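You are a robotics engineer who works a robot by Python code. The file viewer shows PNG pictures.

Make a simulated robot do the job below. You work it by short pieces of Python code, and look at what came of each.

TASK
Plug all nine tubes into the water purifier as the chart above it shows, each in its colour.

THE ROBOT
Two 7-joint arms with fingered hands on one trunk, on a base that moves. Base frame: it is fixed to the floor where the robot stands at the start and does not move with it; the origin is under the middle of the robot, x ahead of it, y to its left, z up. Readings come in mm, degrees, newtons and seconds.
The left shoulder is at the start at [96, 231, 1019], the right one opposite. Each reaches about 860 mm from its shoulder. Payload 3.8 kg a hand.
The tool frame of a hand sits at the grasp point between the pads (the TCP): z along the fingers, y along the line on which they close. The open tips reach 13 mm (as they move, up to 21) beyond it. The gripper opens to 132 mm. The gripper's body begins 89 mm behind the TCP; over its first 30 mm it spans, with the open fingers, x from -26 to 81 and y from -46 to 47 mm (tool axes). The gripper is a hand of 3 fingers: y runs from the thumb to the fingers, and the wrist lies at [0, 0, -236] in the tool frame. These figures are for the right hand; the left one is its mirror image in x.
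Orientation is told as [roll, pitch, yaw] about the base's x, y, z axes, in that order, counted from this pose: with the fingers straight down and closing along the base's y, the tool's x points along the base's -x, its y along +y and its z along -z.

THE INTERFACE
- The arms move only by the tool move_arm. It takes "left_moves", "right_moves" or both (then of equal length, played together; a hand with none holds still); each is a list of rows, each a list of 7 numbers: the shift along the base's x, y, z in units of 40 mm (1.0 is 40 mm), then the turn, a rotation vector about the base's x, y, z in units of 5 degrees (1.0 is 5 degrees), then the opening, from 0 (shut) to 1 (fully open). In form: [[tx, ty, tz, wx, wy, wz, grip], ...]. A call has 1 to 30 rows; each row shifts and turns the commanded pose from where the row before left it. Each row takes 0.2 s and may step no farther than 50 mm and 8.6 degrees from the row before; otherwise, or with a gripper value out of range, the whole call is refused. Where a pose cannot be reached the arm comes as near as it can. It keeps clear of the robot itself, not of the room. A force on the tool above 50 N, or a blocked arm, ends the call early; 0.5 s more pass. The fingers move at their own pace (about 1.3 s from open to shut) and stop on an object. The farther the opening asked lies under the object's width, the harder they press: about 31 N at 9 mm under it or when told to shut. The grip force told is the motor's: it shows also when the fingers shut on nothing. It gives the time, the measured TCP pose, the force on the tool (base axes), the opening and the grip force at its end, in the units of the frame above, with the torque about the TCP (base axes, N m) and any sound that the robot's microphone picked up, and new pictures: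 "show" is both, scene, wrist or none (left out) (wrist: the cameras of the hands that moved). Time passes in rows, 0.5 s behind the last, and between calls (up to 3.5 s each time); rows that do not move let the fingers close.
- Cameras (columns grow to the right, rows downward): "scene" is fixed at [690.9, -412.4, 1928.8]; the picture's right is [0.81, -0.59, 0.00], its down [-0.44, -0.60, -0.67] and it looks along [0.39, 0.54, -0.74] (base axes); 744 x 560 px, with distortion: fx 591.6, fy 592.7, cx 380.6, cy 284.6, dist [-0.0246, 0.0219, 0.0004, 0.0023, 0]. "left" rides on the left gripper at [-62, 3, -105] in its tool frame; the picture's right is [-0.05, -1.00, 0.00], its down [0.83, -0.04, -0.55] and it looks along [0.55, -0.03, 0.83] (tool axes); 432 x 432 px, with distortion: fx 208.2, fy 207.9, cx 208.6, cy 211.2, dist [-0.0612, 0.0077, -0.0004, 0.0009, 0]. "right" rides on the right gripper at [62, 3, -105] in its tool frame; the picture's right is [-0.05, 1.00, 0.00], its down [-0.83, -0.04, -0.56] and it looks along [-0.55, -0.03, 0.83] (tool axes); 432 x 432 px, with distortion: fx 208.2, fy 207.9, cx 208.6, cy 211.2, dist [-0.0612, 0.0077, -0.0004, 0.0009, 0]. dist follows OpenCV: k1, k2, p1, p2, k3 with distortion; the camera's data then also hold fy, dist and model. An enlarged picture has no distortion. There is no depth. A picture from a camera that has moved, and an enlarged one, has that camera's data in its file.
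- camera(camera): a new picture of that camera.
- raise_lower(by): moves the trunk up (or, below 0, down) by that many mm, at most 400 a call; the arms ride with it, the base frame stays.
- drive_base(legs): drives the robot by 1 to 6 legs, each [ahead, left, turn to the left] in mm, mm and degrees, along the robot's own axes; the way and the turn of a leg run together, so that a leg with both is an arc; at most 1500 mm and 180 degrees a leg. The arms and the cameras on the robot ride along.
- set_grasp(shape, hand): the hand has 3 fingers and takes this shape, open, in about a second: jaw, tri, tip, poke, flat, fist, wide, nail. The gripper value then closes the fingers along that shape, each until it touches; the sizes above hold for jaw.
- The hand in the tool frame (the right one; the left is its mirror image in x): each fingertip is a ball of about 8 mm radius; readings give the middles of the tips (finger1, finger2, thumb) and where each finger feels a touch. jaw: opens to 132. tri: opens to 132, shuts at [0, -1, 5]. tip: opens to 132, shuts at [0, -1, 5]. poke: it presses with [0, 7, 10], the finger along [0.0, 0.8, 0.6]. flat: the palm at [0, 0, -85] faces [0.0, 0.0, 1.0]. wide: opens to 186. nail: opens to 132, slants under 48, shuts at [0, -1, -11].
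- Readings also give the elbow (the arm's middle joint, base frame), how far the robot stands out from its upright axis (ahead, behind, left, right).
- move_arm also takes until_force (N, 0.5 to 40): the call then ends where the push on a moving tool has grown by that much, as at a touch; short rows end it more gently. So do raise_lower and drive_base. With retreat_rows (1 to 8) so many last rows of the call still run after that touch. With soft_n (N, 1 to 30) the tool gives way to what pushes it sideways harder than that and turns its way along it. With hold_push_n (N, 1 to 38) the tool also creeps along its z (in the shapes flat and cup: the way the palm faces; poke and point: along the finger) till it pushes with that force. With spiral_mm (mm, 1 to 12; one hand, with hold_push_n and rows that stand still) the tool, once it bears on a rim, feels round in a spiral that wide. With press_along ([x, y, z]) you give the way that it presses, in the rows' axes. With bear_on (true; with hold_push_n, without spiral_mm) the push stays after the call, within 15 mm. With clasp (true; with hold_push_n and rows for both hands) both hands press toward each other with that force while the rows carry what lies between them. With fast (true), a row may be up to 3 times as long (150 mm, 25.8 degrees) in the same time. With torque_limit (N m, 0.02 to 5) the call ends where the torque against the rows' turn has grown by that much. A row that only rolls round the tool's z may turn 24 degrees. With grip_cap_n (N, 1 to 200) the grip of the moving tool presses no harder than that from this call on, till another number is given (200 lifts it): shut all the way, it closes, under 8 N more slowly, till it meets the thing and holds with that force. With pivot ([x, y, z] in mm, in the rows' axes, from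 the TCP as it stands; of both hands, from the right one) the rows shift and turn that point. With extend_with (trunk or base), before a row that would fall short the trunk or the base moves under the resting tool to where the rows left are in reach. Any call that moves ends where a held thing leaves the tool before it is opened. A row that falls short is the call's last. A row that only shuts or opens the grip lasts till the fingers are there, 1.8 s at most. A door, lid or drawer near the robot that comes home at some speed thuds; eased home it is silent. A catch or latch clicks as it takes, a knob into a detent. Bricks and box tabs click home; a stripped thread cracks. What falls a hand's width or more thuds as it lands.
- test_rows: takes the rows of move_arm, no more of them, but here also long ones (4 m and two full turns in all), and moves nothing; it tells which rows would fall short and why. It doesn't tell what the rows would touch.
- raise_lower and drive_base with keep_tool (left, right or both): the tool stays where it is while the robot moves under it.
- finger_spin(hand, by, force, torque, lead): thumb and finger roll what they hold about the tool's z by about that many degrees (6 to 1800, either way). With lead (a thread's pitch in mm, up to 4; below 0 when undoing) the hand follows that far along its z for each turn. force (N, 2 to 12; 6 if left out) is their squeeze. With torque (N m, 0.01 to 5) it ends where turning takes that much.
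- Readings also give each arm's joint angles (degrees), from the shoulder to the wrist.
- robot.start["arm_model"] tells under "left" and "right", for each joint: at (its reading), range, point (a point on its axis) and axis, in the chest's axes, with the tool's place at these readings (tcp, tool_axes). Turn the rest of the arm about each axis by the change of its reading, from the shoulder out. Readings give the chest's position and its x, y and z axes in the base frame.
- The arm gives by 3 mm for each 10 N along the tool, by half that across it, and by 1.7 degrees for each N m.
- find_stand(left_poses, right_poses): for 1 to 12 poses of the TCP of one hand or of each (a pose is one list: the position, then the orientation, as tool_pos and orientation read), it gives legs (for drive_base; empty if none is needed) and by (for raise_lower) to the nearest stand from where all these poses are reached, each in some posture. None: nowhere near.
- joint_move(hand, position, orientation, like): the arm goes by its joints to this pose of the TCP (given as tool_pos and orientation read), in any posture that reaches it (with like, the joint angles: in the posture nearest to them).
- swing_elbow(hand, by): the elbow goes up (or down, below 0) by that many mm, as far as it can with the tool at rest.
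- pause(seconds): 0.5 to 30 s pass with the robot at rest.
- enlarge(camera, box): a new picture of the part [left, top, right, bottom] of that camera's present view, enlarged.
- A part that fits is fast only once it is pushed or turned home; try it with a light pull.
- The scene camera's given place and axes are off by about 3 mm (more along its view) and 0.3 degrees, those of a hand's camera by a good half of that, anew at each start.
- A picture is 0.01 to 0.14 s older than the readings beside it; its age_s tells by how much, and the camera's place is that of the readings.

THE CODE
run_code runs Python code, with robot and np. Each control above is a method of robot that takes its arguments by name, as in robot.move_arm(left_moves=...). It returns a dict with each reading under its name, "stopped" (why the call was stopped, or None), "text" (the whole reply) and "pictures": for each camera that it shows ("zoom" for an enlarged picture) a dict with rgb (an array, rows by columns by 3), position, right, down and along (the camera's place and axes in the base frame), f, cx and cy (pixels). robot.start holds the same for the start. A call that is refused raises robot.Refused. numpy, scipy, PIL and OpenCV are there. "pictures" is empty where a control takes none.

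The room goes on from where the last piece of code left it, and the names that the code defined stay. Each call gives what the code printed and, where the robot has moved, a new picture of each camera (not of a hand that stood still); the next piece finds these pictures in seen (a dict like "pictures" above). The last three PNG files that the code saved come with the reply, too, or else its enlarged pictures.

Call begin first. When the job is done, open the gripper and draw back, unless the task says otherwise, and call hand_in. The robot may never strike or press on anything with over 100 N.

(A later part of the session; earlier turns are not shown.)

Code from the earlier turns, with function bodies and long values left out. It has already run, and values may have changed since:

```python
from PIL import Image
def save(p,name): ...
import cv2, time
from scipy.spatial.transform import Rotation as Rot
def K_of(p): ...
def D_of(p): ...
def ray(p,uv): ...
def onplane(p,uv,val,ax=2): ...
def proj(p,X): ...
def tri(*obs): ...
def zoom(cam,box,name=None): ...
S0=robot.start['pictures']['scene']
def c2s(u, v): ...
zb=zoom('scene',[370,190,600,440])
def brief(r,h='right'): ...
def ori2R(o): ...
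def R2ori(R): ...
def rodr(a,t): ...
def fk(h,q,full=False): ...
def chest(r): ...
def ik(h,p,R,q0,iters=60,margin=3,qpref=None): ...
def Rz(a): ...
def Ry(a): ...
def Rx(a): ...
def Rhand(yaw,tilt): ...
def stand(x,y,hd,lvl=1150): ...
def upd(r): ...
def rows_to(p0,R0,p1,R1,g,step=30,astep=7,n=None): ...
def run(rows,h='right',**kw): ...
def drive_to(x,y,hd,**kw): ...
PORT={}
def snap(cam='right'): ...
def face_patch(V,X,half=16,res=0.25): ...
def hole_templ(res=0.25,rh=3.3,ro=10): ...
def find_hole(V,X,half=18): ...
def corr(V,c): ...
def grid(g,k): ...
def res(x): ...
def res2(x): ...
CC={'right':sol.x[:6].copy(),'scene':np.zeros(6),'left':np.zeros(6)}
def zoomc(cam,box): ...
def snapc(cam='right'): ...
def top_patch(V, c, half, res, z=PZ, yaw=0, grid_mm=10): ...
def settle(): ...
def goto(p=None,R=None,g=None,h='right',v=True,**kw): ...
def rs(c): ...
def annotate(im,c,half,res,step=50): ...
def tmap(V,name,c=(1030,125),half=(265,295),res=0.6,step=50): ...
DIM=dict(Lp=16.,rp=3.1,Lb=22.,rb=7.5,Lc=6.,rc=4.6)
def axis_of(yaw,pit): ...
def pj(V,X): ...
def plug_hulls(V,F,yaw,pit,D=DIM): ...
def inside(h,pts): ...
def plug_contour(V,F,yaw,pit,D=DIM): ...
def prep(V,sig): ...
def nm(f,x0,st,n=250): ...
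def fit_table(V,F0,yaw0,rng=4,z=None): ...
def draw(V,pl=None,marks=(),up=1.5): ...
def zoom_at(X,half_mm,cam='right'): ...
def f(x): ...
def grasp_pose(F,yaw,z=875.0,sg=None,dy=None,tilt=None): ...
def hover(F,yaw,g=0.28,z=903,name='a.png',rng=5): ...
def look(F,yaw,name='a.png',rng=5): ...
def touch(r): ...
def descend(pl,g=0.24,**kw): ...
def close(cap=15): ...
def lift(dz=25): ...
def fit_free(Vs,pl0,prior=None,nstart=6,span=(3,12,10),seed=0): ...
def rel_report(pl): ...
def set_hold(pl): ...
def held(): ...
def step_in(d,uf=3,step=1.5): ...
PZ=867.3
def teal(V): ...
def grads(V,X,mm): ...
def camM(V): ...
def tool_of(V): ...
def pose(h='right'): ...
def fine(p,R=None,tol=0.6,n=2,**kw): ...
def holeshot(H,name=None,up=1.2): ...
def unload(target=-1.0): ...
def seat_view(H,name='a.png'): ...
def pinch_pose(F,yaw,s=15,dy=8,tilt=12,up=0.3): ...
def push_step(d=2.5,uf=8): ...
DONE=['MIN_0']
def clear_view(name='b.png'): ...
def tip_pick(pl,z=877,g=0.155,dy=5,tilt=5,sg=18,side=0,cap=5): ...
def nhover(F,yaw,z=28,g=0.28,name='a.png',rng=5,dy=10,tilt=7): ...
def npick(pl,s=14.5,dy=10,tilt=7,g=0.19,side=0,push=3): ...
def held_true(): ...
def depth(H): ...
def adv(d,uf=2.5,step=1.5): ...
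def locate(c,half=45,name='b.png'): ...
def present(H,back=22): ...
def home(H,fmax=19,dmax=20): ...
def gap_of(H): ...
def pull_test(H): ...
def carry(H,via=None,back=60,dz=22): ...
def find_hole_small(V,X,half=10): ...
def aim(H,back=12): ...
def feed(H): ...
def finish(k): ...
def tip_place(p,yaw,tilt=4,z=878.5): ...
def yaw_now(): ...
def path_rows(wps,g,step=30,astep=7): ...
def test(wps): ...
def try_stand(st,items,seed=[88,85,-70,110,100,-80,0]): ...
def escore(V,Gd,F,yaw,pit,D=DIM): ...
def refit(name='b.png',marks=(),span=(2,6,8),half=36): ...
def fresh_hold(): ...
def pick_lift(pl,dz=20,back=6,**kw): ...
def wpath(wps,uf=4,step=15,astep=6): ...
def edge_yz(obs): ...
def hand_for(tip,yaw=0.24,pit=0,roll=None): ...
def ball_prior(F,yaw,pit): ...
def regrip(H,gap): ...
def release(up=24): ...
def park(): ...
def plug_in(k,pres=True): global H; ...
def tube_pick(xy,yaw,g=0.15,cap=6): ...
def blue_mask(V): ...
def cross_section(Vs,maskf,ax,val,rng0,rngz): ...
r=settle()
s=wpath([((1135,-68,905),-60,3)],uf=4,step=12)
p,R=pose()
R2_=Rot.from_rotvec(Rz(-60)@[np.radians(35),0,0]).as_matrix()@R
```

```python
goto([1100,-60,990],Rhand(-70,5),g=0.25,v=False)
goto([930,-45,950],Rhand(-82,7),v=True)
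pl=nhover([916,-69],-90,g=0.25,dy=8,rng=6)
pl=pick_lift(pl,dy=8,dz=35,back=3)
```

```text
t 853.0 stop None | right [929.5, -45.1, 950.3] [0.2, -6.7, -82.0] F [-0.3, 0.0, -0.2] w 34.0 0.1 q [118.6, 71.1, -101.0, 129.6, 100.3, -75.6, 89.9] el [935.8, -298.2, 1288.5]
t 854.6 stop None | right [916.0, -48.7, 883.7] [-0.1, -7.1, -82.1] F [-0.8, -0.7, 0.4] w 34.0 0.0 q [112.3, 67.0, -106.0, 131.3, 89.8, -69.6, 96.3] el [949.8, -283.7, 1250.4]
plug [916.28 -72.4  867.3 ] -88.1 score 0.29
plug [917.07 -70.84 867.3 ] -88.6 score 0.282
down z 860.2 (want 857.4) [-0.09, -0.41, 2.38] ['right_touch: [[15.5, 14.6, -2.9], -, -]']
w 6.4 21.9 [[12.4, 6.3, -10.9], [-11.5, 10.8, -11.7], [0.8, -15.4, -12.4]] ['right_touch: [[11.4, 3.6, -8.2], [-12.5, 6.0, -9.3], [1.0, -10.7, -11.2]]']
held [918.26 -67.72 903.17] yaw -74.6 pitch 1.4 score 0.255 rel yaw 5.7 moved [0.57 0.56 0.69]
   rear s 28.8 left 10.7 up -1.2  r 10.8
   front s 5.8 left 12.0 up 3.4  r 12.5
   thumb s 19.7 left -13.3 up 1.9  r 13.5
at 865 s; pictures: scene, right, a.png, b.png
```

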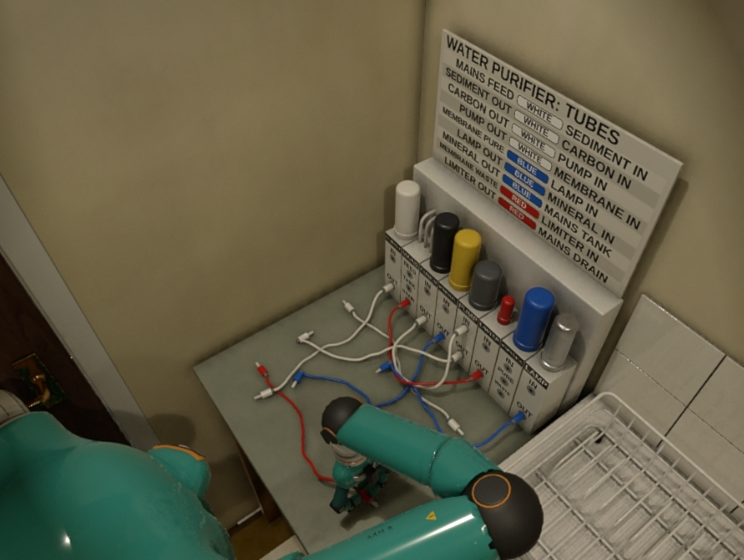

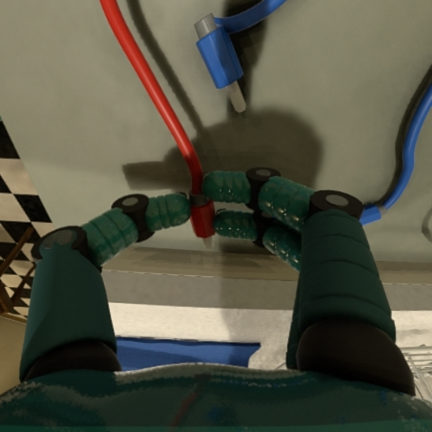

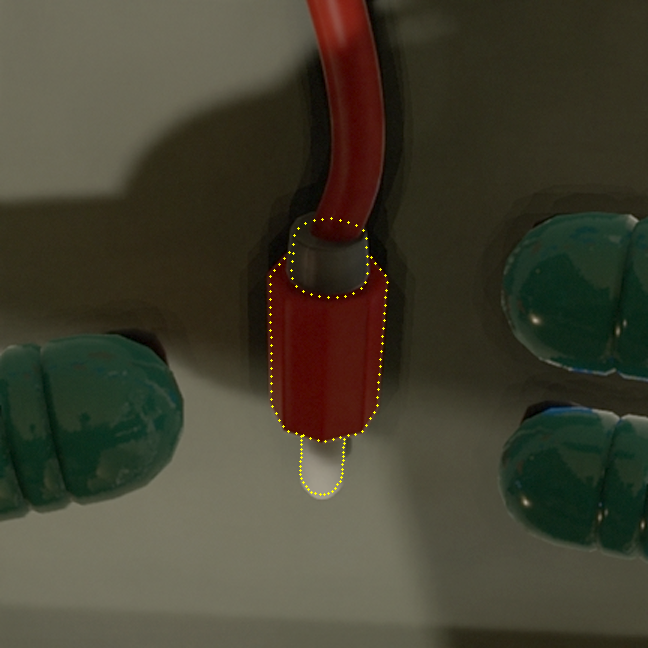

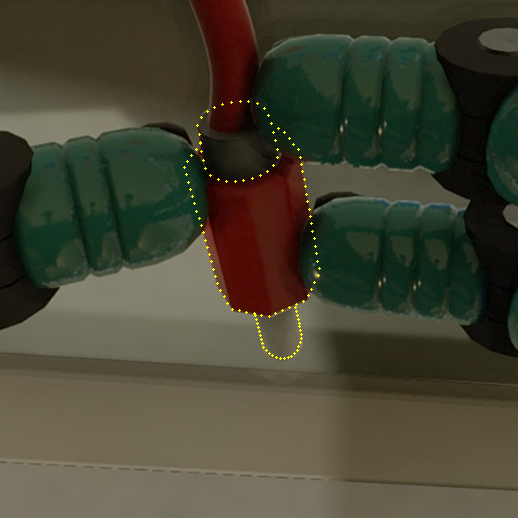

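```python
H=PORT['MEMB_0'];ROLL=0
p,R,x=hand_for(H-[45,0,-30]);print(p,x)
s=wpath([((930,0,1020),-65,7),((1060,-40,1020),-35,7),((1160,-45,970),x[0],x[1]),(p,x[0],x[1])],uf=4,step=18)
if not s:plug_in('MEMB_0')
```

```text
[1176.28  -42.99  921.96] [-5.42  5.97]
t 883.8 stop None | right [1174.5, -39.8, 922.0] [-0.2, -6.2, -5.6] F [-0.4, 0.6, -0.6] w 5.2 15.7 q [105.1, 62.3, -94.1, 79.2, 98.7, -73.5, -26.8] el [965.3, -265.2, 1221.9]
[-0.08, -0.31, 0.01]
t 885.6 stop None | right [1196.6, -43.8, 889.9] [-0.2, -6.2, -5.6] F [0.3, -0.2, 0.4] w 5.2 16.1 q [102.0, 58.6, -95.2, 71.7, 99.0, -70.6, -31.2] el [969.0, -246.9, 1203.7]
held [1212.97  -46.35  902.53] yaw -0.5 pitch 1.6 score 0.248 rel yaw 5.0 moved [-0.82 -0.13  1.05]
   rear s 28.2 left 10.5 up -1.5  r 10.6
   front s 5.1 left 12.1 up 2.4  r 12.3
   thumb s 19.4 left -13.0 up 1.7  r 13.1
hand [1211.04  -41.69  891.2 ] yaw,tilt [-4.73  4.36] hole seen off [ 0.    1.25 -0.75] 0.87 rest [ 0.   -0.18 -1.13]
 free [8 0 0] depth -4.9 F [-0.03, 0.15, 0.21] Tz -0.02 w 5.2 []
 stop [6 0 0] depth -0.4 F [-0.67, 0.29, 0.34] Tz -0.02 w 4.3 []
 free [3 0 0] depth -0.3 F [-4.07, 1.09, 1.72] Tz -0.04 w 4.2 []
 free [0.  0.5 0.8] depth 0.4 F [-2.5, 0.57, 1.33] Tz -0.01 w 4.2 []
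 free [3 0 0] depth 3.2 F [-3.52, 1.37, 1.53] Tz 0.02 w 4.1 []
 free [0.  0.7 0.7] depth 3.3 F [-3.63, 0.59, 0.82] Tz 0.0 w 4.1 []
 free [3 0 0] depth 6.7 F [-3.44, 0.93, 0.16] Tz -0.03 w 4.1 []
 free [2.5 0.  0. ] depth 8.3 F [-5.23, 0.97, 0.65] Tz 0.02 w 4.1 []
 free [2.5 0.  0. ] depth 8.7 F [-8.68, -0.33, 0.98] Tz -0.01 w 4.1 []
 free [2.5 0.  0. ] depth 9.5 F [-13.01, -1.19, 1.42] Tz -0.05 w 4.1 []
 free [2.5 0.  0. ] depth 10.5 F [-16.13, -2.19, 1.48] Tz -0.04 w 4.0 []
unloaded [-1.59, 0.34, 0.24]
gap 5.4 (score 0.22, ring 0.72)
regrip w 7.2 [-1.75, 0.91, 0.1]
 free [2.5 0.  0. ] depth 10.5 F [-8.09, 0.76, -0.38] Tz -0.05 w 7.2 []
 free [2.5 0.  0. ] depth 10.9 F [-11.14, 0.15, 0.34] Tz -0.05 w 7.2 []
 free [2.5 0.  0. ] depth 14.6 F [-8.93, 0.95, -0.33] Tz -0.02 w 7.2 ['heard: snap']
 free [2 0 0] depth 15.5 F [-11.78, 0.56, 0.16] Tz -0.03 w 7.2 []
unloaded [0.47, 2.64, 0.25]
 stop [-3  0  0] depth 14.8 F [2.12, 2.51, -0.24] Tz 0.0 w 6.8 []
gap 1.0 (score 0.20, ring 0.72)
DONE ['MIN_0', 'SED_0', 'MAINS_0', 'PUMP_0', 'CARB_0', 'LIM_0', 'PUMP_2', 'LAMP_0', 'MEMB_0']
at 937 s; pictures: scene, right, a.png, b.png
```

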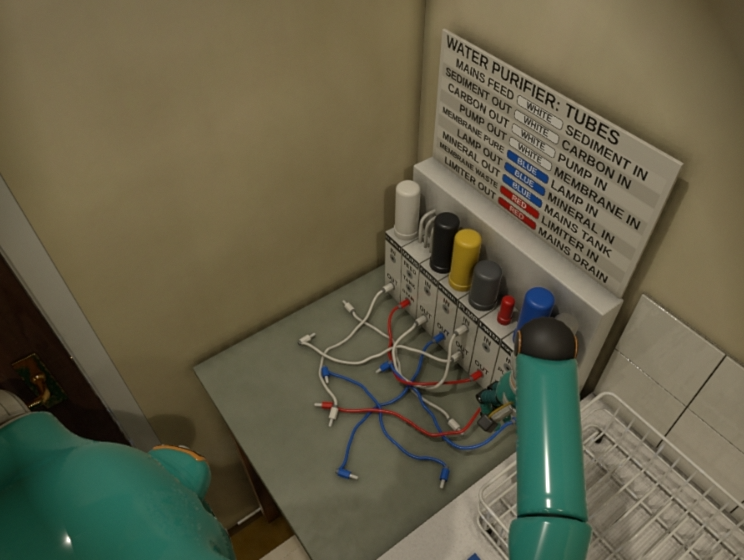

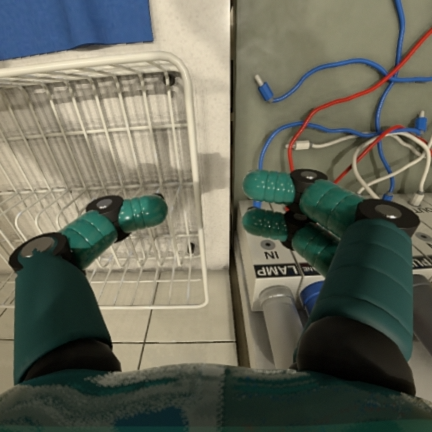

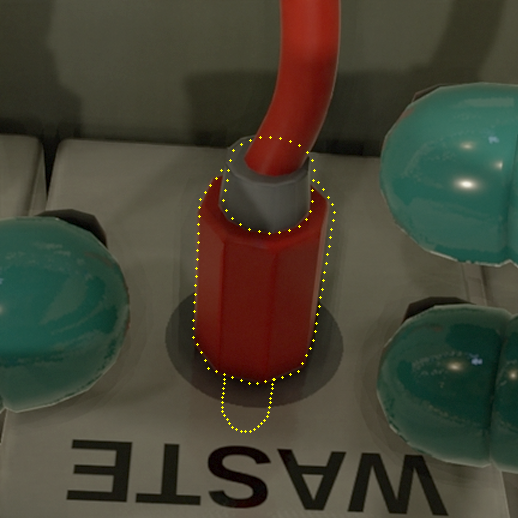

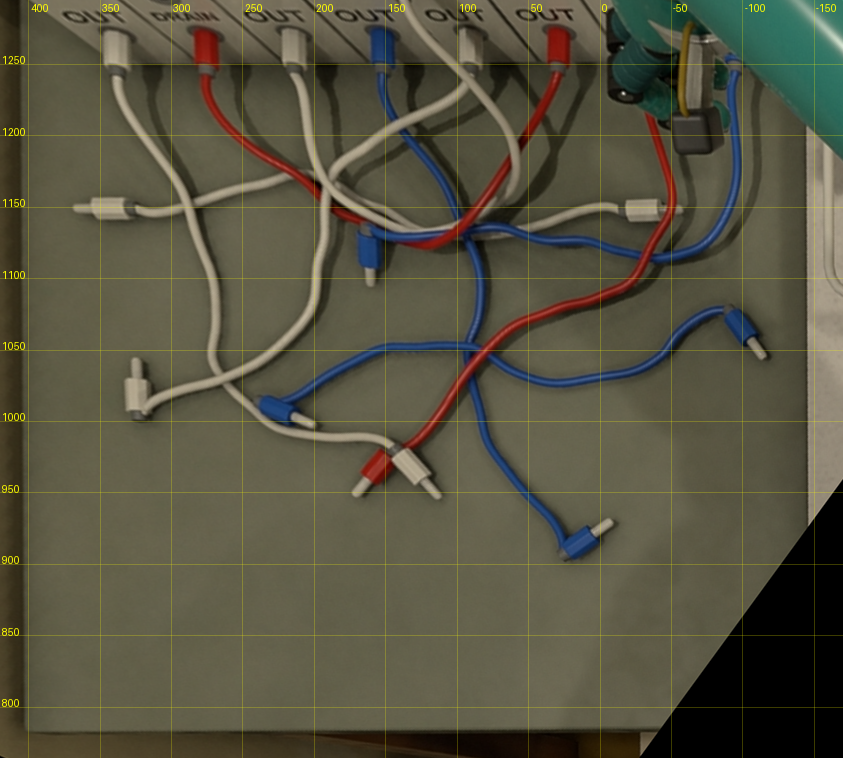

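```python
goto([1080,-70,1090],Rhand(-60,5),g=0.22,step=30,v=False)
goto([1075,-85,960],Rhand(-123,7),v=False)
pl=nhover([1059,-104],-143,g=0.22,dy=20,rng=6)
```

```text
t 943.9 stop None | right [1071.9, -90.7, 882.6] [0.1, -7.0, -122.7] F [-0.7, -0.5, 0.9] w 28.4 0.1 q [106.4, 69.9, -103.4, 97.9, 102.3, -72.8, 98.0] el [948.1, -306.2, 1235.2]
plug [1054.45 -107.83  867.3 ] -143.6 score 0.337
at 944 s; pictures: scene, right, a.png
```

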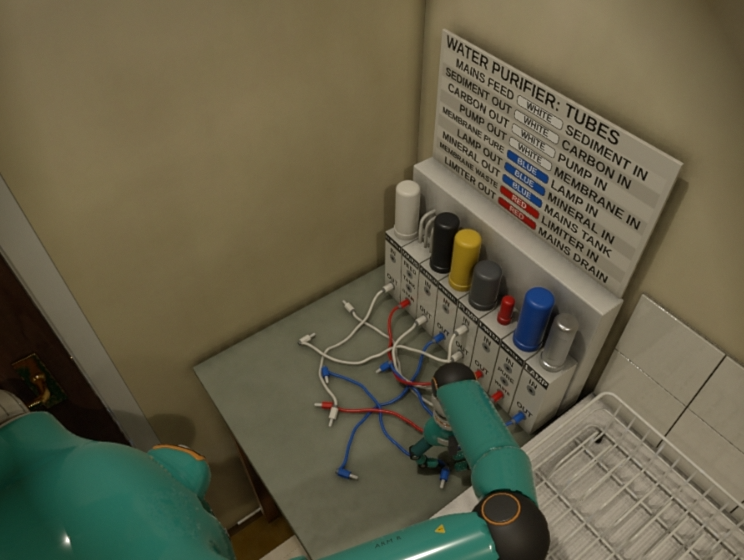

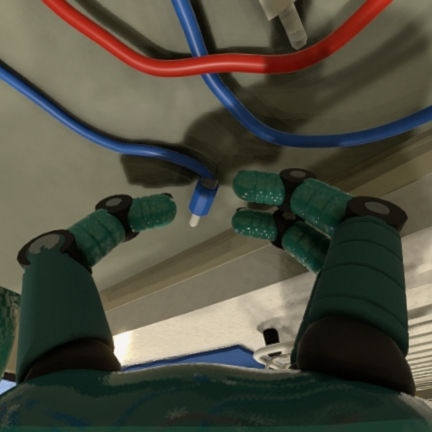

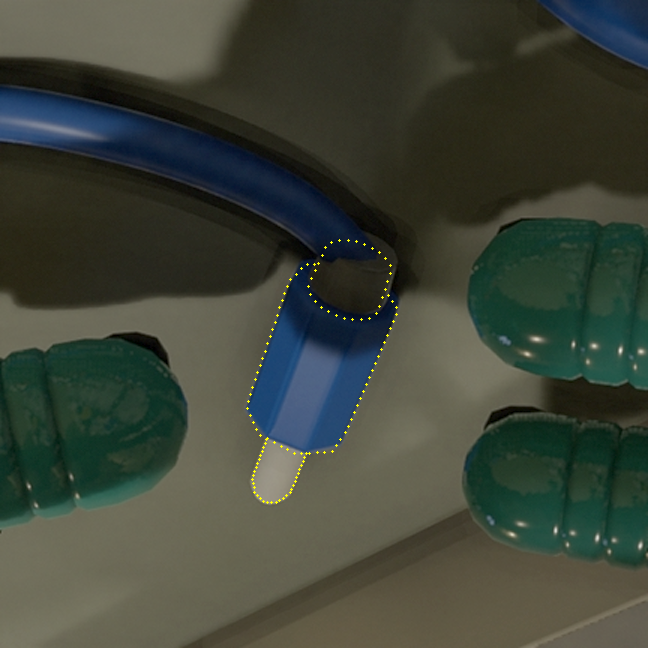

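```python
pl=pick_lift(pl,dy=22,s=13,dz=30,back=10)
```

```text
plug [1055.38 -107.32  867.3 ] -144.3 score 0.332
down z 860.7 (want 857.4) [0.29, 0.09, 0.9] ['right_touch: [[16.1, 15.8, -3.2], -, -]']
w 7.1 21.8 [[11.5, 10.2, -11.8], [-12.1, 10.4, -12.2], [-0.3, -12.9, -13.2]] ['right_touch: [[7.3, 6.3, -11.2], [-10.0, 5.2, -9.8], [-1.7, -8.1, -10.5]]']
held [1065.1  -103.89  898.46] yaw -134.6 pitch 0.1 score 0.267 rel yaw -12.2 moved [-2.33  1.86  1.47]
   rear s 32.4 left 7.7 up -0.2  r 7.7
   front s 9.3 left 12.6 up 2.2  r 12.8
   thumb s 16.2 left -12.4 up 2.6  r 12.7
at 955 s; pictures: scene, right, b.png
```

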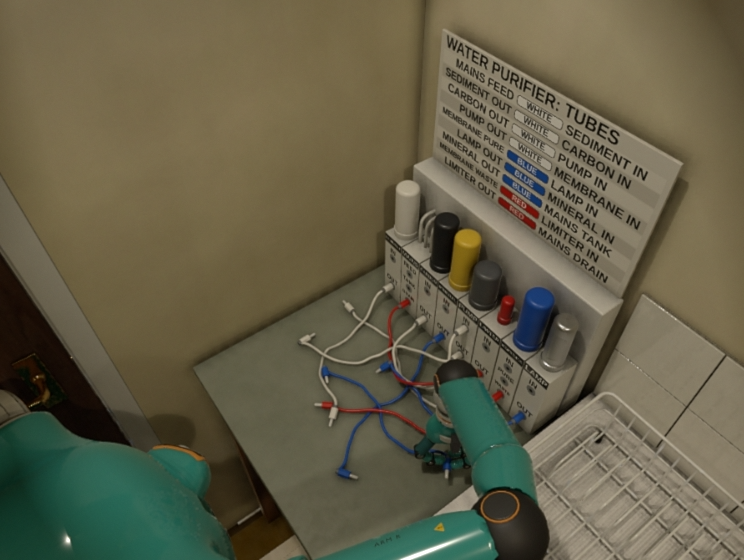

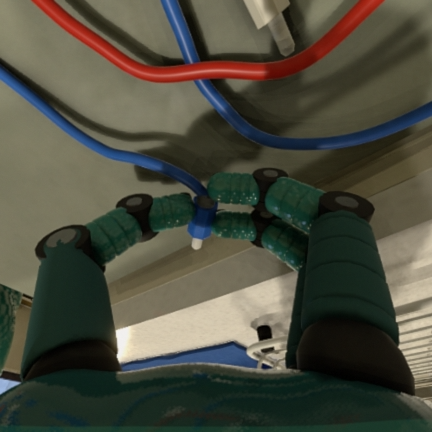

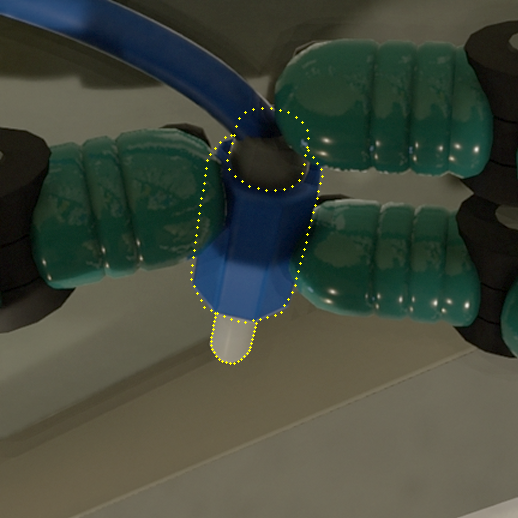

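```python
H=PORT['MEMB_1']
p,R,x=hand_for(H-[45,0,-12]);print(p,x)
s=wpath([((1085,-70,935),-90,7),((1125,-55,950),-35,7),(p,x[0],x[1])],uf=4,step=18)
if not s:plug_in('MEMB_1')
```

```text
[1175.65  -44.8   947.96] [12.41  6.88]
t 962.1 stop None | right [1175.6, -42.7, 946.7] [-0.3, -6.9, 12.6] F [-0.3, -0.9, -0.5] w 6.5 21.7 q [106.6, 64.9, -92.8, 80.8, 99.8, -74.0, -45.7] el [957.3, -274.1, 1232.9]
[-0.09, 0.28, -0.17]
t 963.8 stop None | right [1199.9, -46.1, 933.3] [-0.2, -6.9, 12.7] F [-0.3, 0.1, -0.7] w 6.5 21.7 q [104.6, 62.0, -92.2, 73.5, 100.1, -73.6, -50.3] el [963.5, -263.5, 1220.2]
held [1217.54  -46.16  946.14] yaw 0.4 pitch -1.4 score 0.229 rel yaw -12.3 moved [-0.46  0.03 -0.23]
   rear s 31.9 left 7.7 up -0.8  r 7.7
   front s 8.9 left 12.6 up 2.1  r 12.8
   thumb s 15.8 left -12.4 up 2.5  r 12.7
hand [1209.22  -45.44  934.43] yaw,tilt [12.48  8.31] hole seen off [ 0.  -1.  -0.5] 0.73 rest [ 0.   -0.4  -0.72]
 free [8 0 0] depth -4.5 F [-0.01, -0.13, -0.29] Tz 0.03 w 6.5 []
 free [6 0 0] depth 0.2 F [-1.57, 0.03, 0.67] Tz -0.03 w 6.5 []
 free [3 0 0] depth 3.0 F [-3.12, 0.53, 0.13] Tz 0.01 w 6.5 []
 free [3 0 0] depth 5.1 F [-5.32, 0.43, 0.31] Tz 0.01 w 6.4 []
 free [3 0 0] depth 8.4 F [-5.2, -0.21, -0.18] Tz 0.01 w 6.4 []
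 free [2.5 0.  0. ] depth 8.3 F [-8.26, -0.03, 0.43] Tz -0.02 w 6.4 []
 free [2.5 0.  0. ] depth 10.1 F [-11.39, 0.07, 1.56] Tz -0.01 w 6.5 []
 free [2.5 0.  0. ] depth 14.2 F [-9.71, 0.3, 1.66] Tz -0.04 w 6.4 ['heard: snap']
 free [2 0 0] depth 15.1 F [-11.44, -0.57, 1.41] Tz -0.03 w 6.5 []
unloaded [-0.7, -0.04, 1.96]
 stop [-3  0  0] depth 15.6 F [1.35, -0.19, 0.27] Tz -0.05 w 6.4 []
gap 1.8 (score 0.20, ring 0.74)
DONE ['MIN_0', 'SED_0', 'MAINS_0', 'PUMP_0', 'CARB_0', 'LIM_0', 'PUMP_2', 'LAMP_0', 'MEMB_0', 'MEMB_1']
at 992 s; pictures: scene, right, a.png, b.png
```

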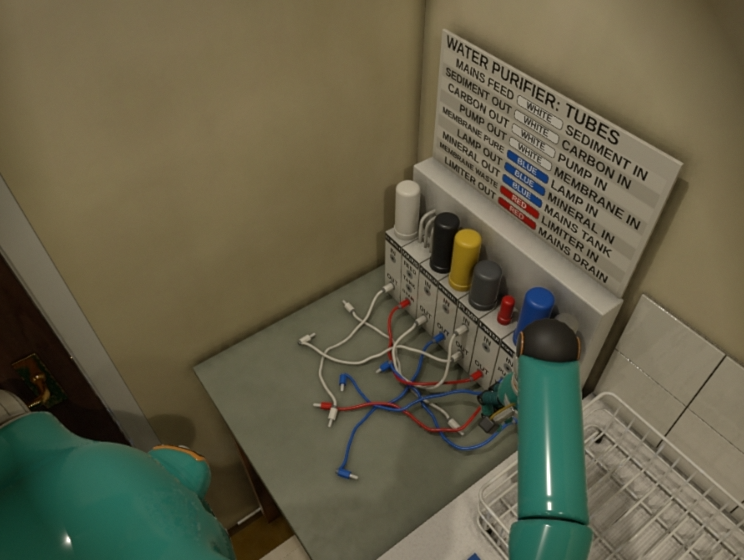

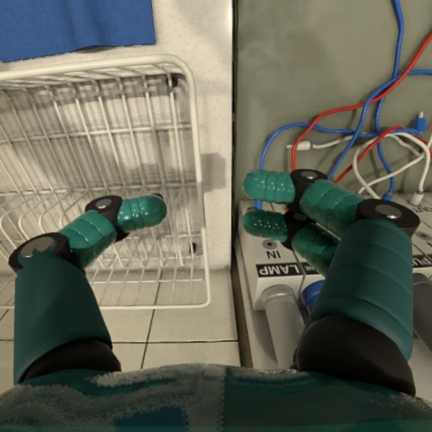

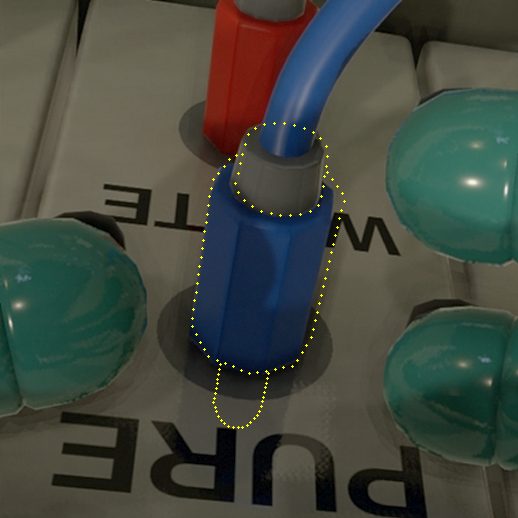

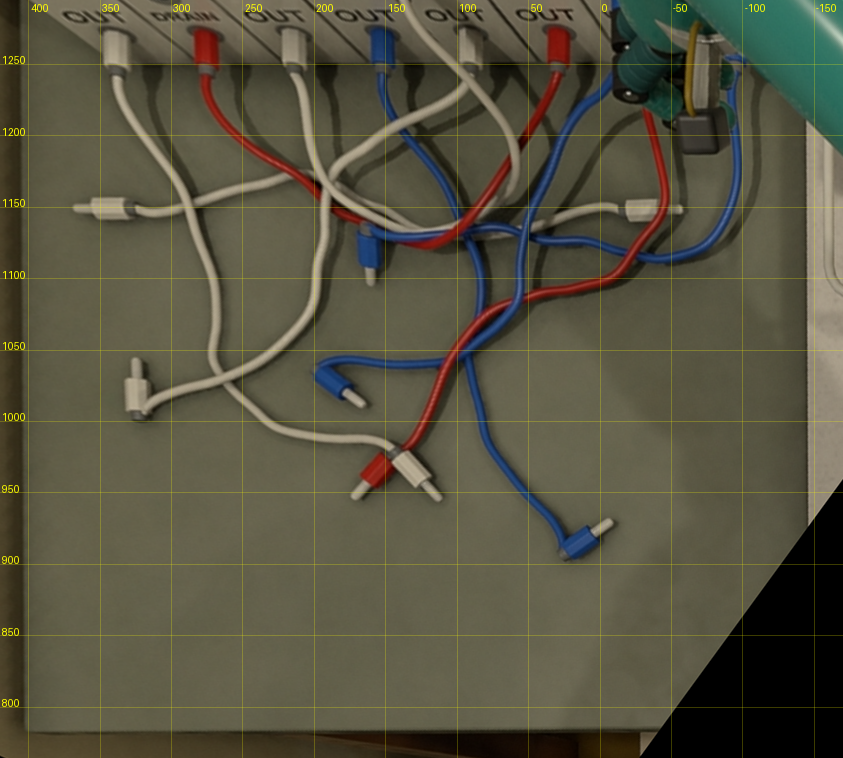

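```python
goto([1020,0,1090],Rhand(-60,5),step=40,v=False)
r=upd(robot.set_grasp(shape='tip',hand='right'));goto(g=0.25,v=False)
goto([975,135,980],Rhand(-130,6),step=30,v=False)
pl=hover([957,122],-135,z=912,g=0.28,rng=6);locate([970,140],50)
```

```text
t 1003.1 stop None | right [970.7, 135.7, 910.2] [-0.2, -8.8, -126.3] F [-0.1, 0.3, -0.5] w 37.4 0.0 q [118.7, 36.5, -104.6, 88.1, 115.6, -72.6, 122.6] el [954.3, -109.8, 1258.4]
plug [956.34 123.31 867.3 ] -142.4 score 0.202
at 1003 s; pictures: scene, right, a.png, b.png
```

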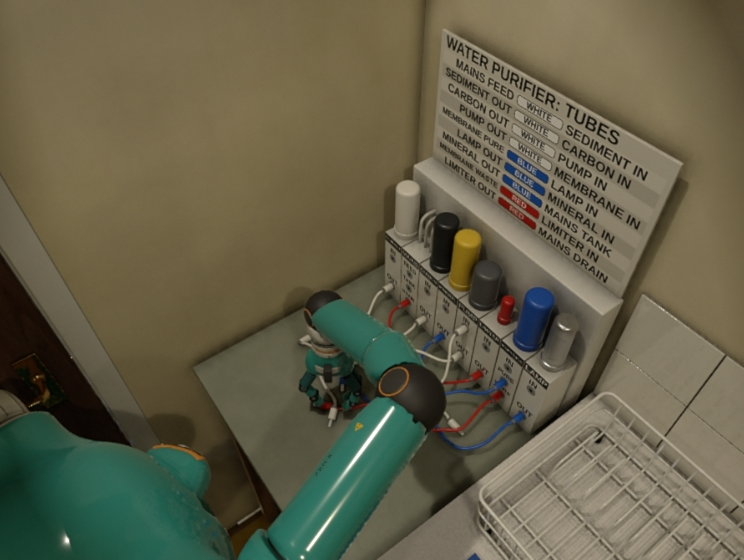

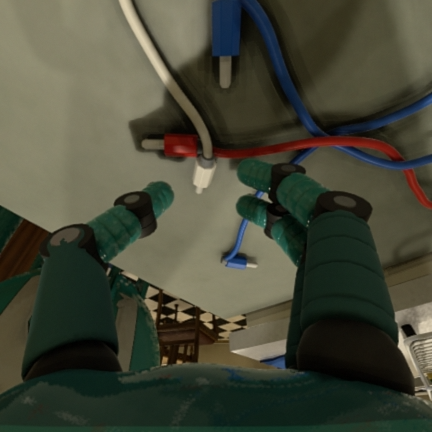

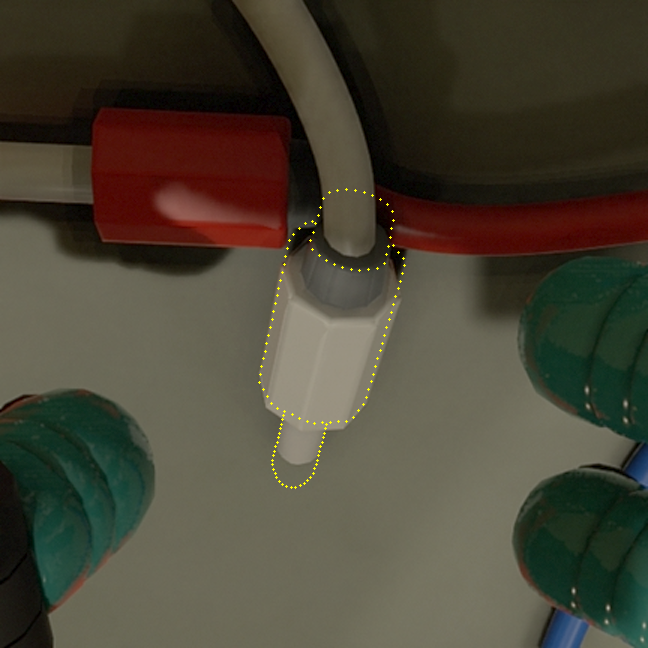

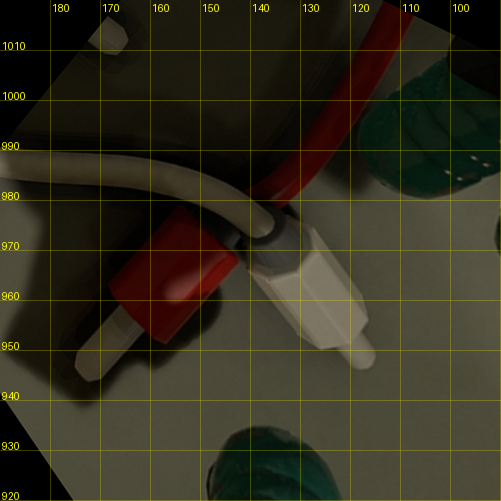

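```python
tip_pick((np.array([957.5,124.5,PZ]),-141,0),z=877.5,sg=11,dy=2,tilt=2,g=0.165)
p,R=pose();r=goto(p+[0,0,25],step=6);print(touch(r),r['right_gripper_width'])
if r['right_gripper_width']>3:
    goto([930,220,905],Rhand(-125,2),step=15,astep=5,v=False)
    tip_place([915,262],-125,tilt=2,z=878)
goto(pose()[0]+[30,-40,70],v=False)
r=upd(robot.set_grasp(shape='nail',hand='right'));goto(g=0.25,v=False)
goto([1010,100,1050],Rhand(-50,5),step=35,v=False);park();
```

```text
t 1008.2 stop None | right [965.0, 132.4, 880.1] [-0.3, -1.6, -139.2] F [0.6, -0.9, 3.5] w 21.4 0.1 q [119.7, 39.4, -109.6, 97.6, 109.1, -59.7, 141.9] el [959.3, -124.7, 1261.9]
t 1010.2 stop None | right [965.9, 131.0, 880.2] [-0.1, -1.7, -139.3] F [0.4, -1.0, 4.5] w 6.0 5.1 q [119.8, 39.4, -109.7, 97.5, 109.0, -59.7, 141.9] el [959.3, -124.7, 1261.9]
[[12.1, 14.2, 6.1], [-12.0, 12.6, 6.2], [0.5, -11.2, 3.6]] ['right_touch: [[10.6, 7.6, 7.1], [-10.5, 7.1, 8.8], [-0.8, -5.1, 6.6]]']
t 1012.1 stop None | right [965.3, 131.5, 902.7] [-0.3, -1.7, -139.2] F [-0.3, 0.1, -0.5] w 5.9 5.4 q [121.5, 40.9, -108.0, 98.2, 110.8, -62.1, 141.3] el [957.2, -130.2, 1273.5]
['right_touch: [[11.2, 7.9, 7.8], [-10.4, 7.1, 9.5], [-0.6, -5.9, 7.0]]'] 5.9
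t 1018.8 stop stopped in row 7 (right hand): the force on the tool changed by as much as was asked; the commanded pose now lies on the row's line, as far along as the tool got | right [914.7, 263.4, 879.9] [0.3, -2.3, -124.6] F [-0.2, -1.4, 1.6] w 5.9 4.7 q [119.3, 16.4, -102.9, 74.8, 113.2, -67.4, 129.9] el [920.9, -8.1, 1231.3]
t 1019.3 stop stopped in row 7 (right hand): the force on the tool changed by as much as was asked; the commanded pose now lies on the row's line, as far along as the tool got | right [914.8, 263.4, 879.9] [0.3, -2.3, -124.6] F [-0.1, -0.4, 0.7] w 5.9 5.2 q [119.3, 16.4, -102.9, 74.9, 113.2, -67.4, 129.9] el [920.9, -8.1, 1231.3]
['right_touch: [[10.2, 8.2, 6.8], [-10.1, 7.2, 8.6], [0.3, -5.4, 7.2]]']
at 1038 s; pictures: scene, right, b.png
```

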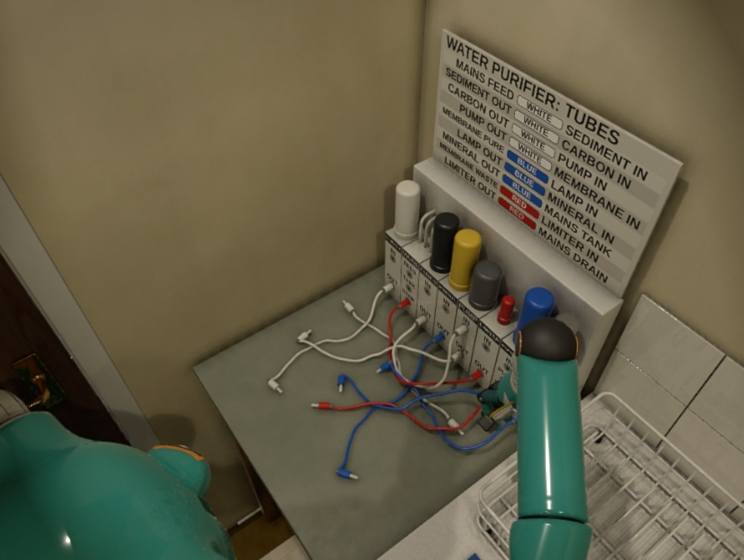

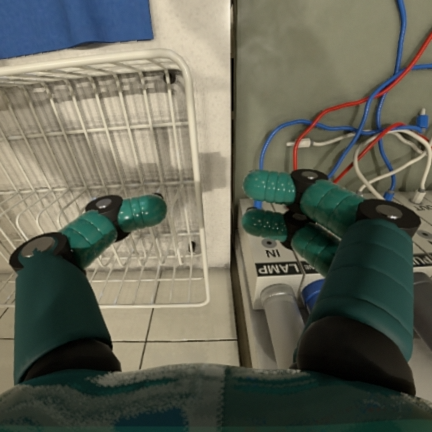

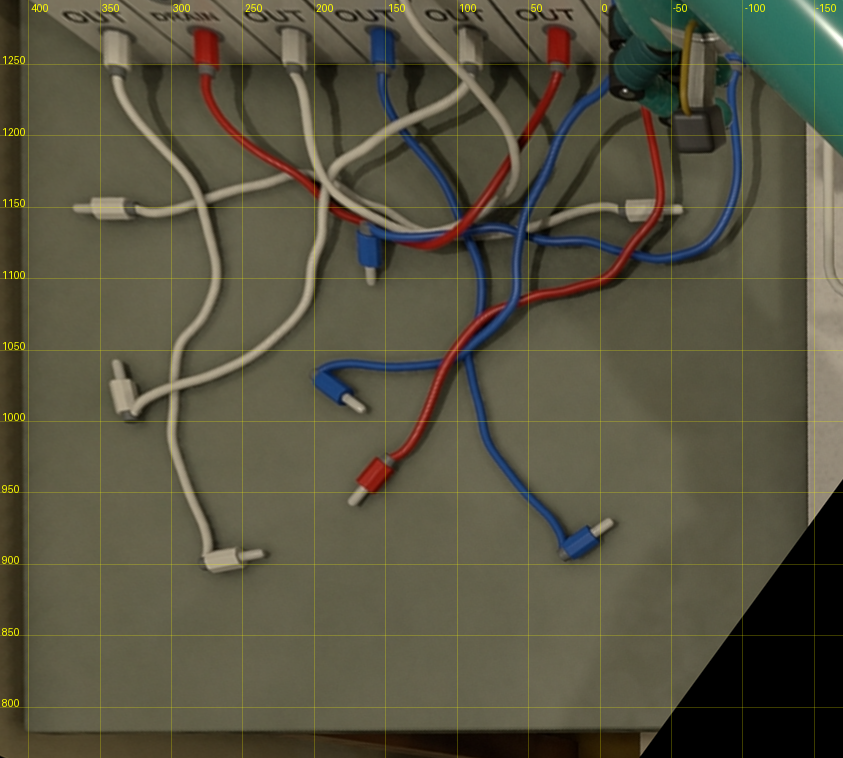

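```python
goto([1020,60,1090],Rhand(60,5),g=0.24,step=40,v=False)
goto([970,150,980],Rhand(148,7),step=30,v=True)
pl=nhover([954,165],142,g=0.24,dy=8,rng=6)
pl=pick_lift(pl,dy=8,dz=35,back=10)
```

```text
t 1044.5 stop None | right [973.8, 149.7, 980.2] [-0.2, -7.1, 148.4] F [0.3, 0.8, -0.1] w 31.1 0.0 q [105.4, 44.3, -74.3, 93.1, 102.9, -86.3, -147.2] el [977.7, -162.5, 1205.7]
t 1046.2 stop None | right [966.7, 152.1, 880.2] [0.0, -7.0, 149.8] F [-0.6, -0.1, -0.7] w 31.1 0.0 q [98.2, 40.9, -80.2, 93.4, 95.3, -77.8, -147.9] el [978.8, -157.5, 1161.1]
plug [952.31 163.98 867.3 ] 139.8 score 0.327
plug [952.24 164.77 867.3 ] 139.3 score 0.317
down z 859.9 (want 857.4) [-0.02, -0.39, 1.45] ['right_touch: [[16.0, 15.3, -3.1], -, -]']
w 3.5 22.4 [[11.5, 3.1, -11.4], [-11.7, 11.0, -11.0], [0.8, -13.8, -12.8]] ['right_touch: [[4.8, 2.3, -11.3], [-12.4, 6.1, -7.3], [-3.2, -8.5, -10.7]]']
held [957.3  158.74 900.17] yaw 151.3 pitch -0.7 score 0.260 rel yaw 4.3 moved [-3.72  1.96 -0.3 ]
   rear s 34.8 left 5.9 up 0.2  r 5.9
   front s 9.9 left 12.9 up 2.8  r 13.2
   thumb s 23.6 left -11.3 up 2.5  r 11.6
at 1058 s; pictures: scene, right, a.png, b.png
```

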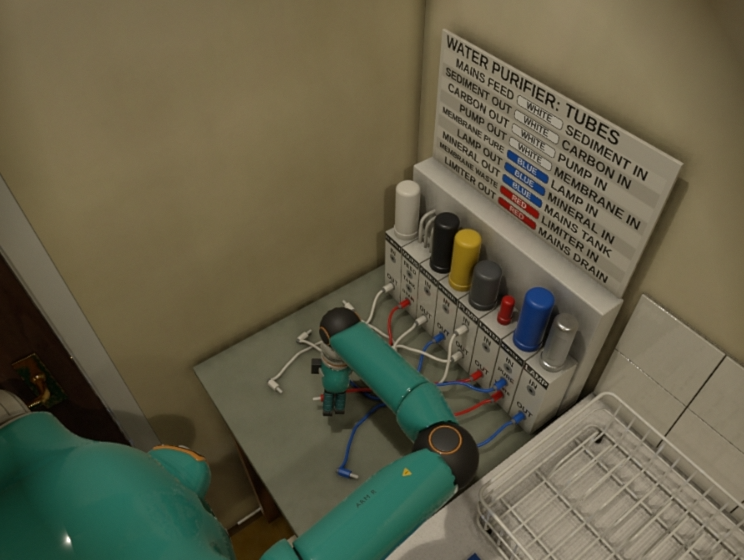

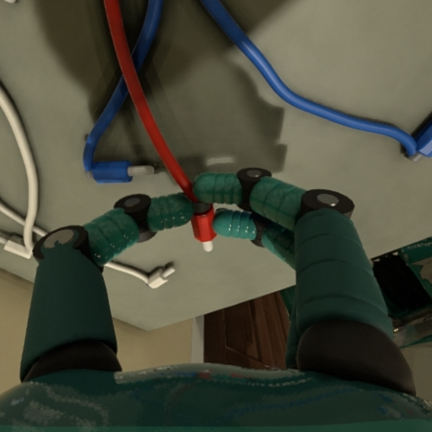

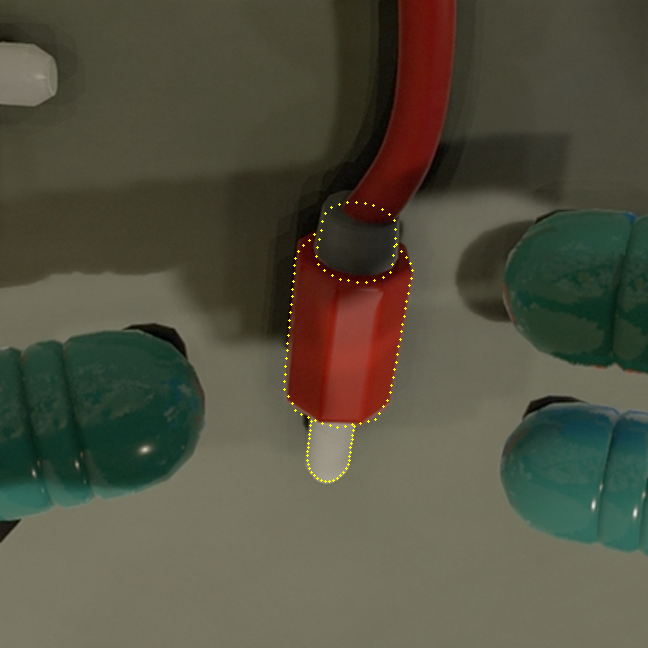

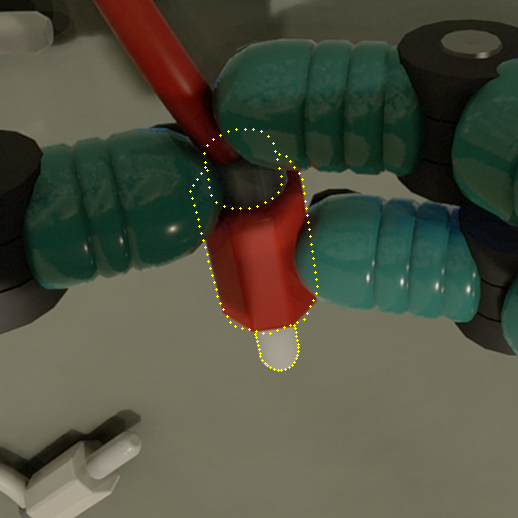

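```python
H=PORT['LIM_2']
p,R,x=hand_for(H-[45,0,-12]);print(p,x)
s=wpath([((1020,130,960),105,7),((1090,70,1000),50,7),((1140,20,1005),5,7),(p,x[0],x[1])],uf=4,step=18)
if not s:plug_in('LIM_2')
```

```text
[1171.66   17.16  994.45] [-4.06  7.8 ]
t 1070.1 stop None | right [1170.7, 17.0, 995.5] [-0.1, -7.4, -3.8] F [-0.3, 0.6, -0.4] w 1.1 10.5 q [108.9, 56.4, -84.4, 74.7, 96.7, -84.7, -25.0] el [969.9, -227.1, 1233.8]
[-0.24, 0.25, -0.07]
t 1071.9 stop None | right [1193.6, 17.9, 980.0] [0.1, -8.1, -3.9] F [0.8, 0.7, -0.1] w 0.7 9.5 q [107.2, 53.7, -84.5, 68.5, 95.5, -83.2, -28.7] el [975.5, -211.1, 1223.9]
held [1214.12   15.36  991.03] yaw -6.4 pitch 0.4 score 0.214 rel yaw -2.5 moved [-0.73 -0.02  0.2 ]
   rear s 34.1 left -0.4 up 1.3  r 1.3
   front s 10.7 left 11.8 up 2.6  r 12.1
   thumb s 21.3 left -13.9 up 2.3  r 14.1
hand [1206.41   14.06  980.69] yaw,tilt [2.71 7.65] hole seen off [ 0.   -0.75 -1.25] 0.88 rest [-0.44 -0.11 -0.15]
 free [8 0 0] depth -2.2 F [0.02, 0.07, -0.22] Tz -0.03 w 0.7 []
 stop [6 0 0] depth 1.2 F [-0.42, 0.66, 0.23] Tz 0.06 w 0.0 []
 stop [3 0 0] depth 4.5 F [0.31, 0.72, 0.09] Tz 0.0 w 0.0 []
 stop [3 0 0] depth 4.8 F [-2.49, 0.58, 0.62] Tz 0.02 w 0.0 []
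 free [3 0 0] depth 4.9 F [-5.85, 0.49, 0.42] Tz -0.04 w 0.0 []
 stop [3 0 0] depth 7.6 F [-2.79, 0.19, 2.41] Tz -0.04 w 0.0 []
 free [2.5 0.  0. ] depth 7.5 F [-7.34, 0.38, 1.92] Tz 0.0 w 0.0 []
 free [2.5 0.  0. ] depth 7.7 F [-13.41, -1.18, 1.92] Tz 0.0 w 0.0 []
 free [2.5 0.  0. ] depth 8.4 F [-14.78, -0.4, 2.07] Tz 0.0 w 0.0 []
unloaded [-1.17, 1.71, 1.79]
gap 8.0 (score 0.22, ring 0.57)
regrip w 2.7 [-0.42, 0.81, 0.07]
 free [2.5 0.  0. ] depth 8.8 F [-4.84, 1.01, 0.35] Tz 0.0 w 1.5 []
 free [2.5 0.  0. ] depth 8.4 F [-8.93, 0.51, -0.08] Tz -0.02 w 1.5 []
 free [2.5 0.  0. ] depth 9.9 F [-12.25, 0.56, -0.31] Tz 0.03 w 1.6 []
 free [2.5 0.  0. ] depth 14.0 F [-9.64, 0.57, -0.17] Tz 0.05 w 1.6 ['heard: snap']
 free [2 0 0] depth 13.0 F [-11.48, 0.19, -0.27] Tz 0.05 w 1.7 []
unloaded [-0.78, 1.01, 0.16]
 stop [-3  0  0] depth 13.4 F [1.86, 0.66, 0.64] Tz 0.04 w 2.0 []
gap 1.4 (score 0.22, ring 0.74)
DONE ['MIN_0', 'SED_0', 'MAINS_0', 'PUMP_0', 'CARB_0', 'LIM_0', 'PUMP_2', 'LAMP_0', 'MEMB_0', 'MEMB_1', 'LIM_2']
at 1119 s; pictures: scene, right, a.png, b.png
```

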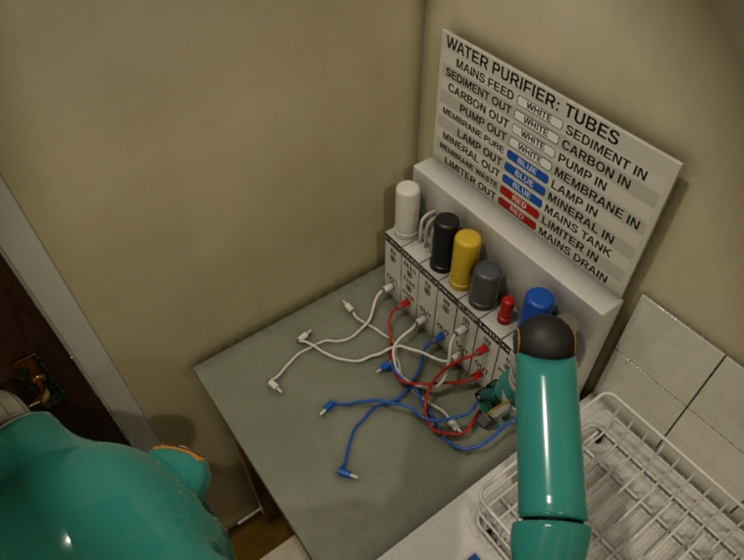

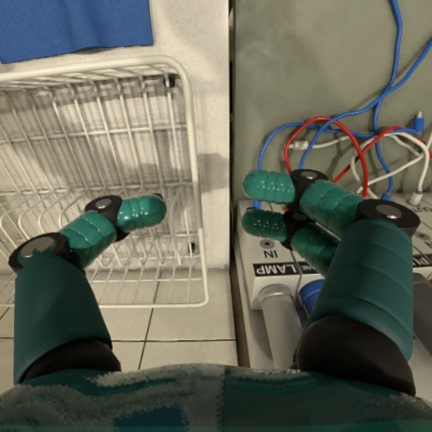

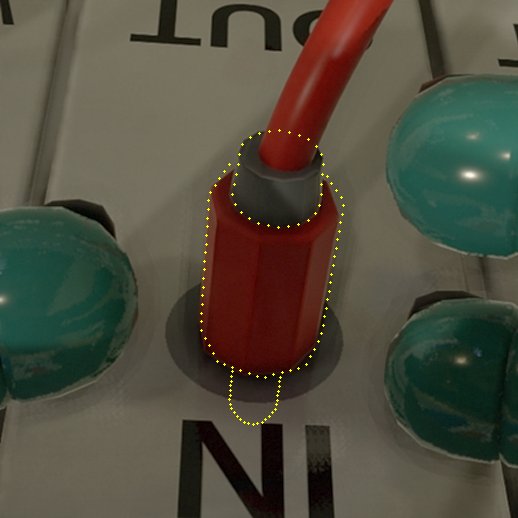

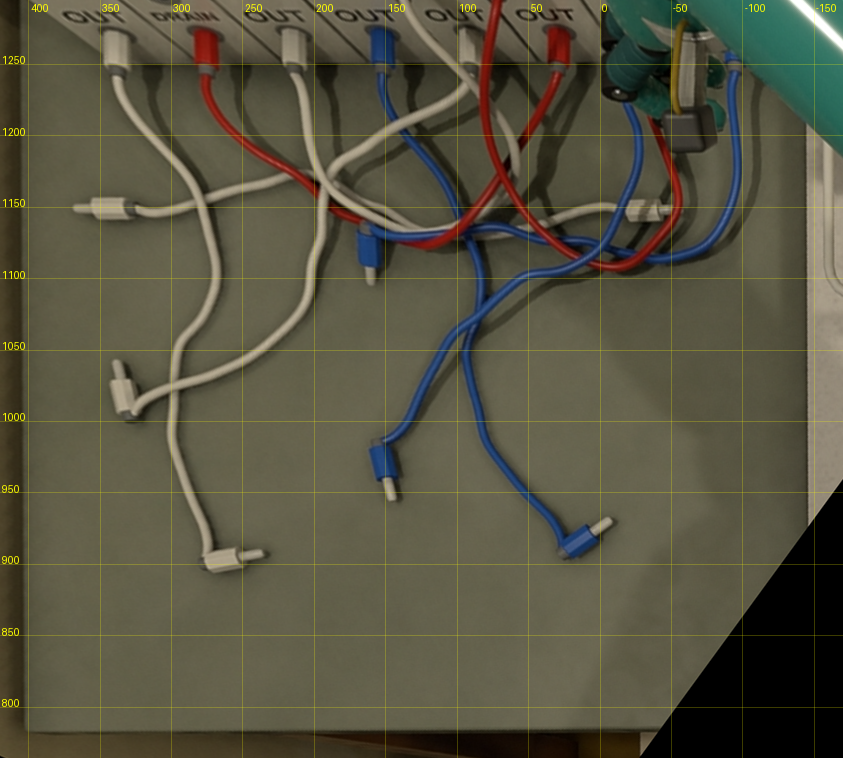

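```python
S_OFF={}
for k,X in PORT.items():
    V_=corr(zb,CC['scene']);Hs,s=find_hole_small(V_,X,10);S_OFF[k]=Hs-X if s>0.7 else np.zeros(3)
print(np.round([S_OFF[k][1:] for k in PORT],1).tolist())
def scene_gaps(keys,name='a.png'):
    ims=[]
    for k in keys:
        X=PORT[k]+S_OFF[k];u=proj(corr(S0,CC['scene']),X-[12,0,0]);Z=zoomc('scene',[int(u[0]-62),int(u[1]-47),int(u[0]+62),int(u[1]+47)])
        Gd=grads(Z,X,0.3);b=max((escore(Z,Gd,X+[-d,0,0],0.24,0,dict(DIM,Lp=d+3.01)),d) for d in np.arange(-2,6,0.1));print(k,'gap %.1f score %.2f'%(b[1],b[0]),end=' | ')
        c=pj(Z,X-[12,0,0]).astype(int);im=(255*(Z['rgb'][c[1]-70:c[1]+70,c[0]-80:c[0]+80]/255.)**0.7).astype(np.uint8);im=cv2.resize(im,None,fx=1.6,fy=1.6,interpolation=cv2.INTER_CUBIC)
        cv2.putText(im,k,(4,14),0,0.5,(255,255,0),1);ims.append(im)
    while len(ims)%6:ims.append(ims[0]*0)
    Image.fromarray(np.vstack([np.hstack(ims[i:i+6]) for i in range(0,len(ims),6)])).save(name)
goto([960,-60,1050],Rhand(0,0),v=True)
scene_gaps(DONE)
```

```text
[[0.2, 0.2], [0.2, -0.2], [0.2, 0.0], [0.2, -0.2], [0.2, -0.2], [0.2, 0.0], [0.2, -0.5], [0.0, -0.2], [0.2, -0.5], [0.2, 0.0], [0.2, -0.5], [0.5, 0.2], [0.2, -0.5], [0.2, 0.0], [0.2, -0.5], [0.2, -0.2], [0.2, -0.2], [0.5, -0.5]]
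t 1121.8 stop None | right [960.9, -61.3, 1048.2] [-0.2, 0.1, 0.0] F [0.7, -0.5, 0.1] w 37.5 0.1 q [111.4, 82.0, -75.2, 122.6, 111.2, -90.8, -4.6] el [911.8, -352.9, 1269.7]
MIN_0 gap 0.1 score 0.21 | SED_0 gap 0.8 score 0.25 | MAINS_0 gap 0.2 score 0.19 | PUMP_0 gap 0.5 score 0.29 | CARB_0 gap 0.1 score 0.19 | LIM_0 gap 0.2 score 0.26 | PUMP_2 gap 0.2 score 0.22 | LAMP_0 gap 0.3 score 0.25 | MEMB_0 gap 0.3 score 0.27 | MEMB_1 gap 0.5 score 0.25 | LIM_2 gap 0.3 score 0.31 |
at 1122 s; pictures: scene, right, a.png
```

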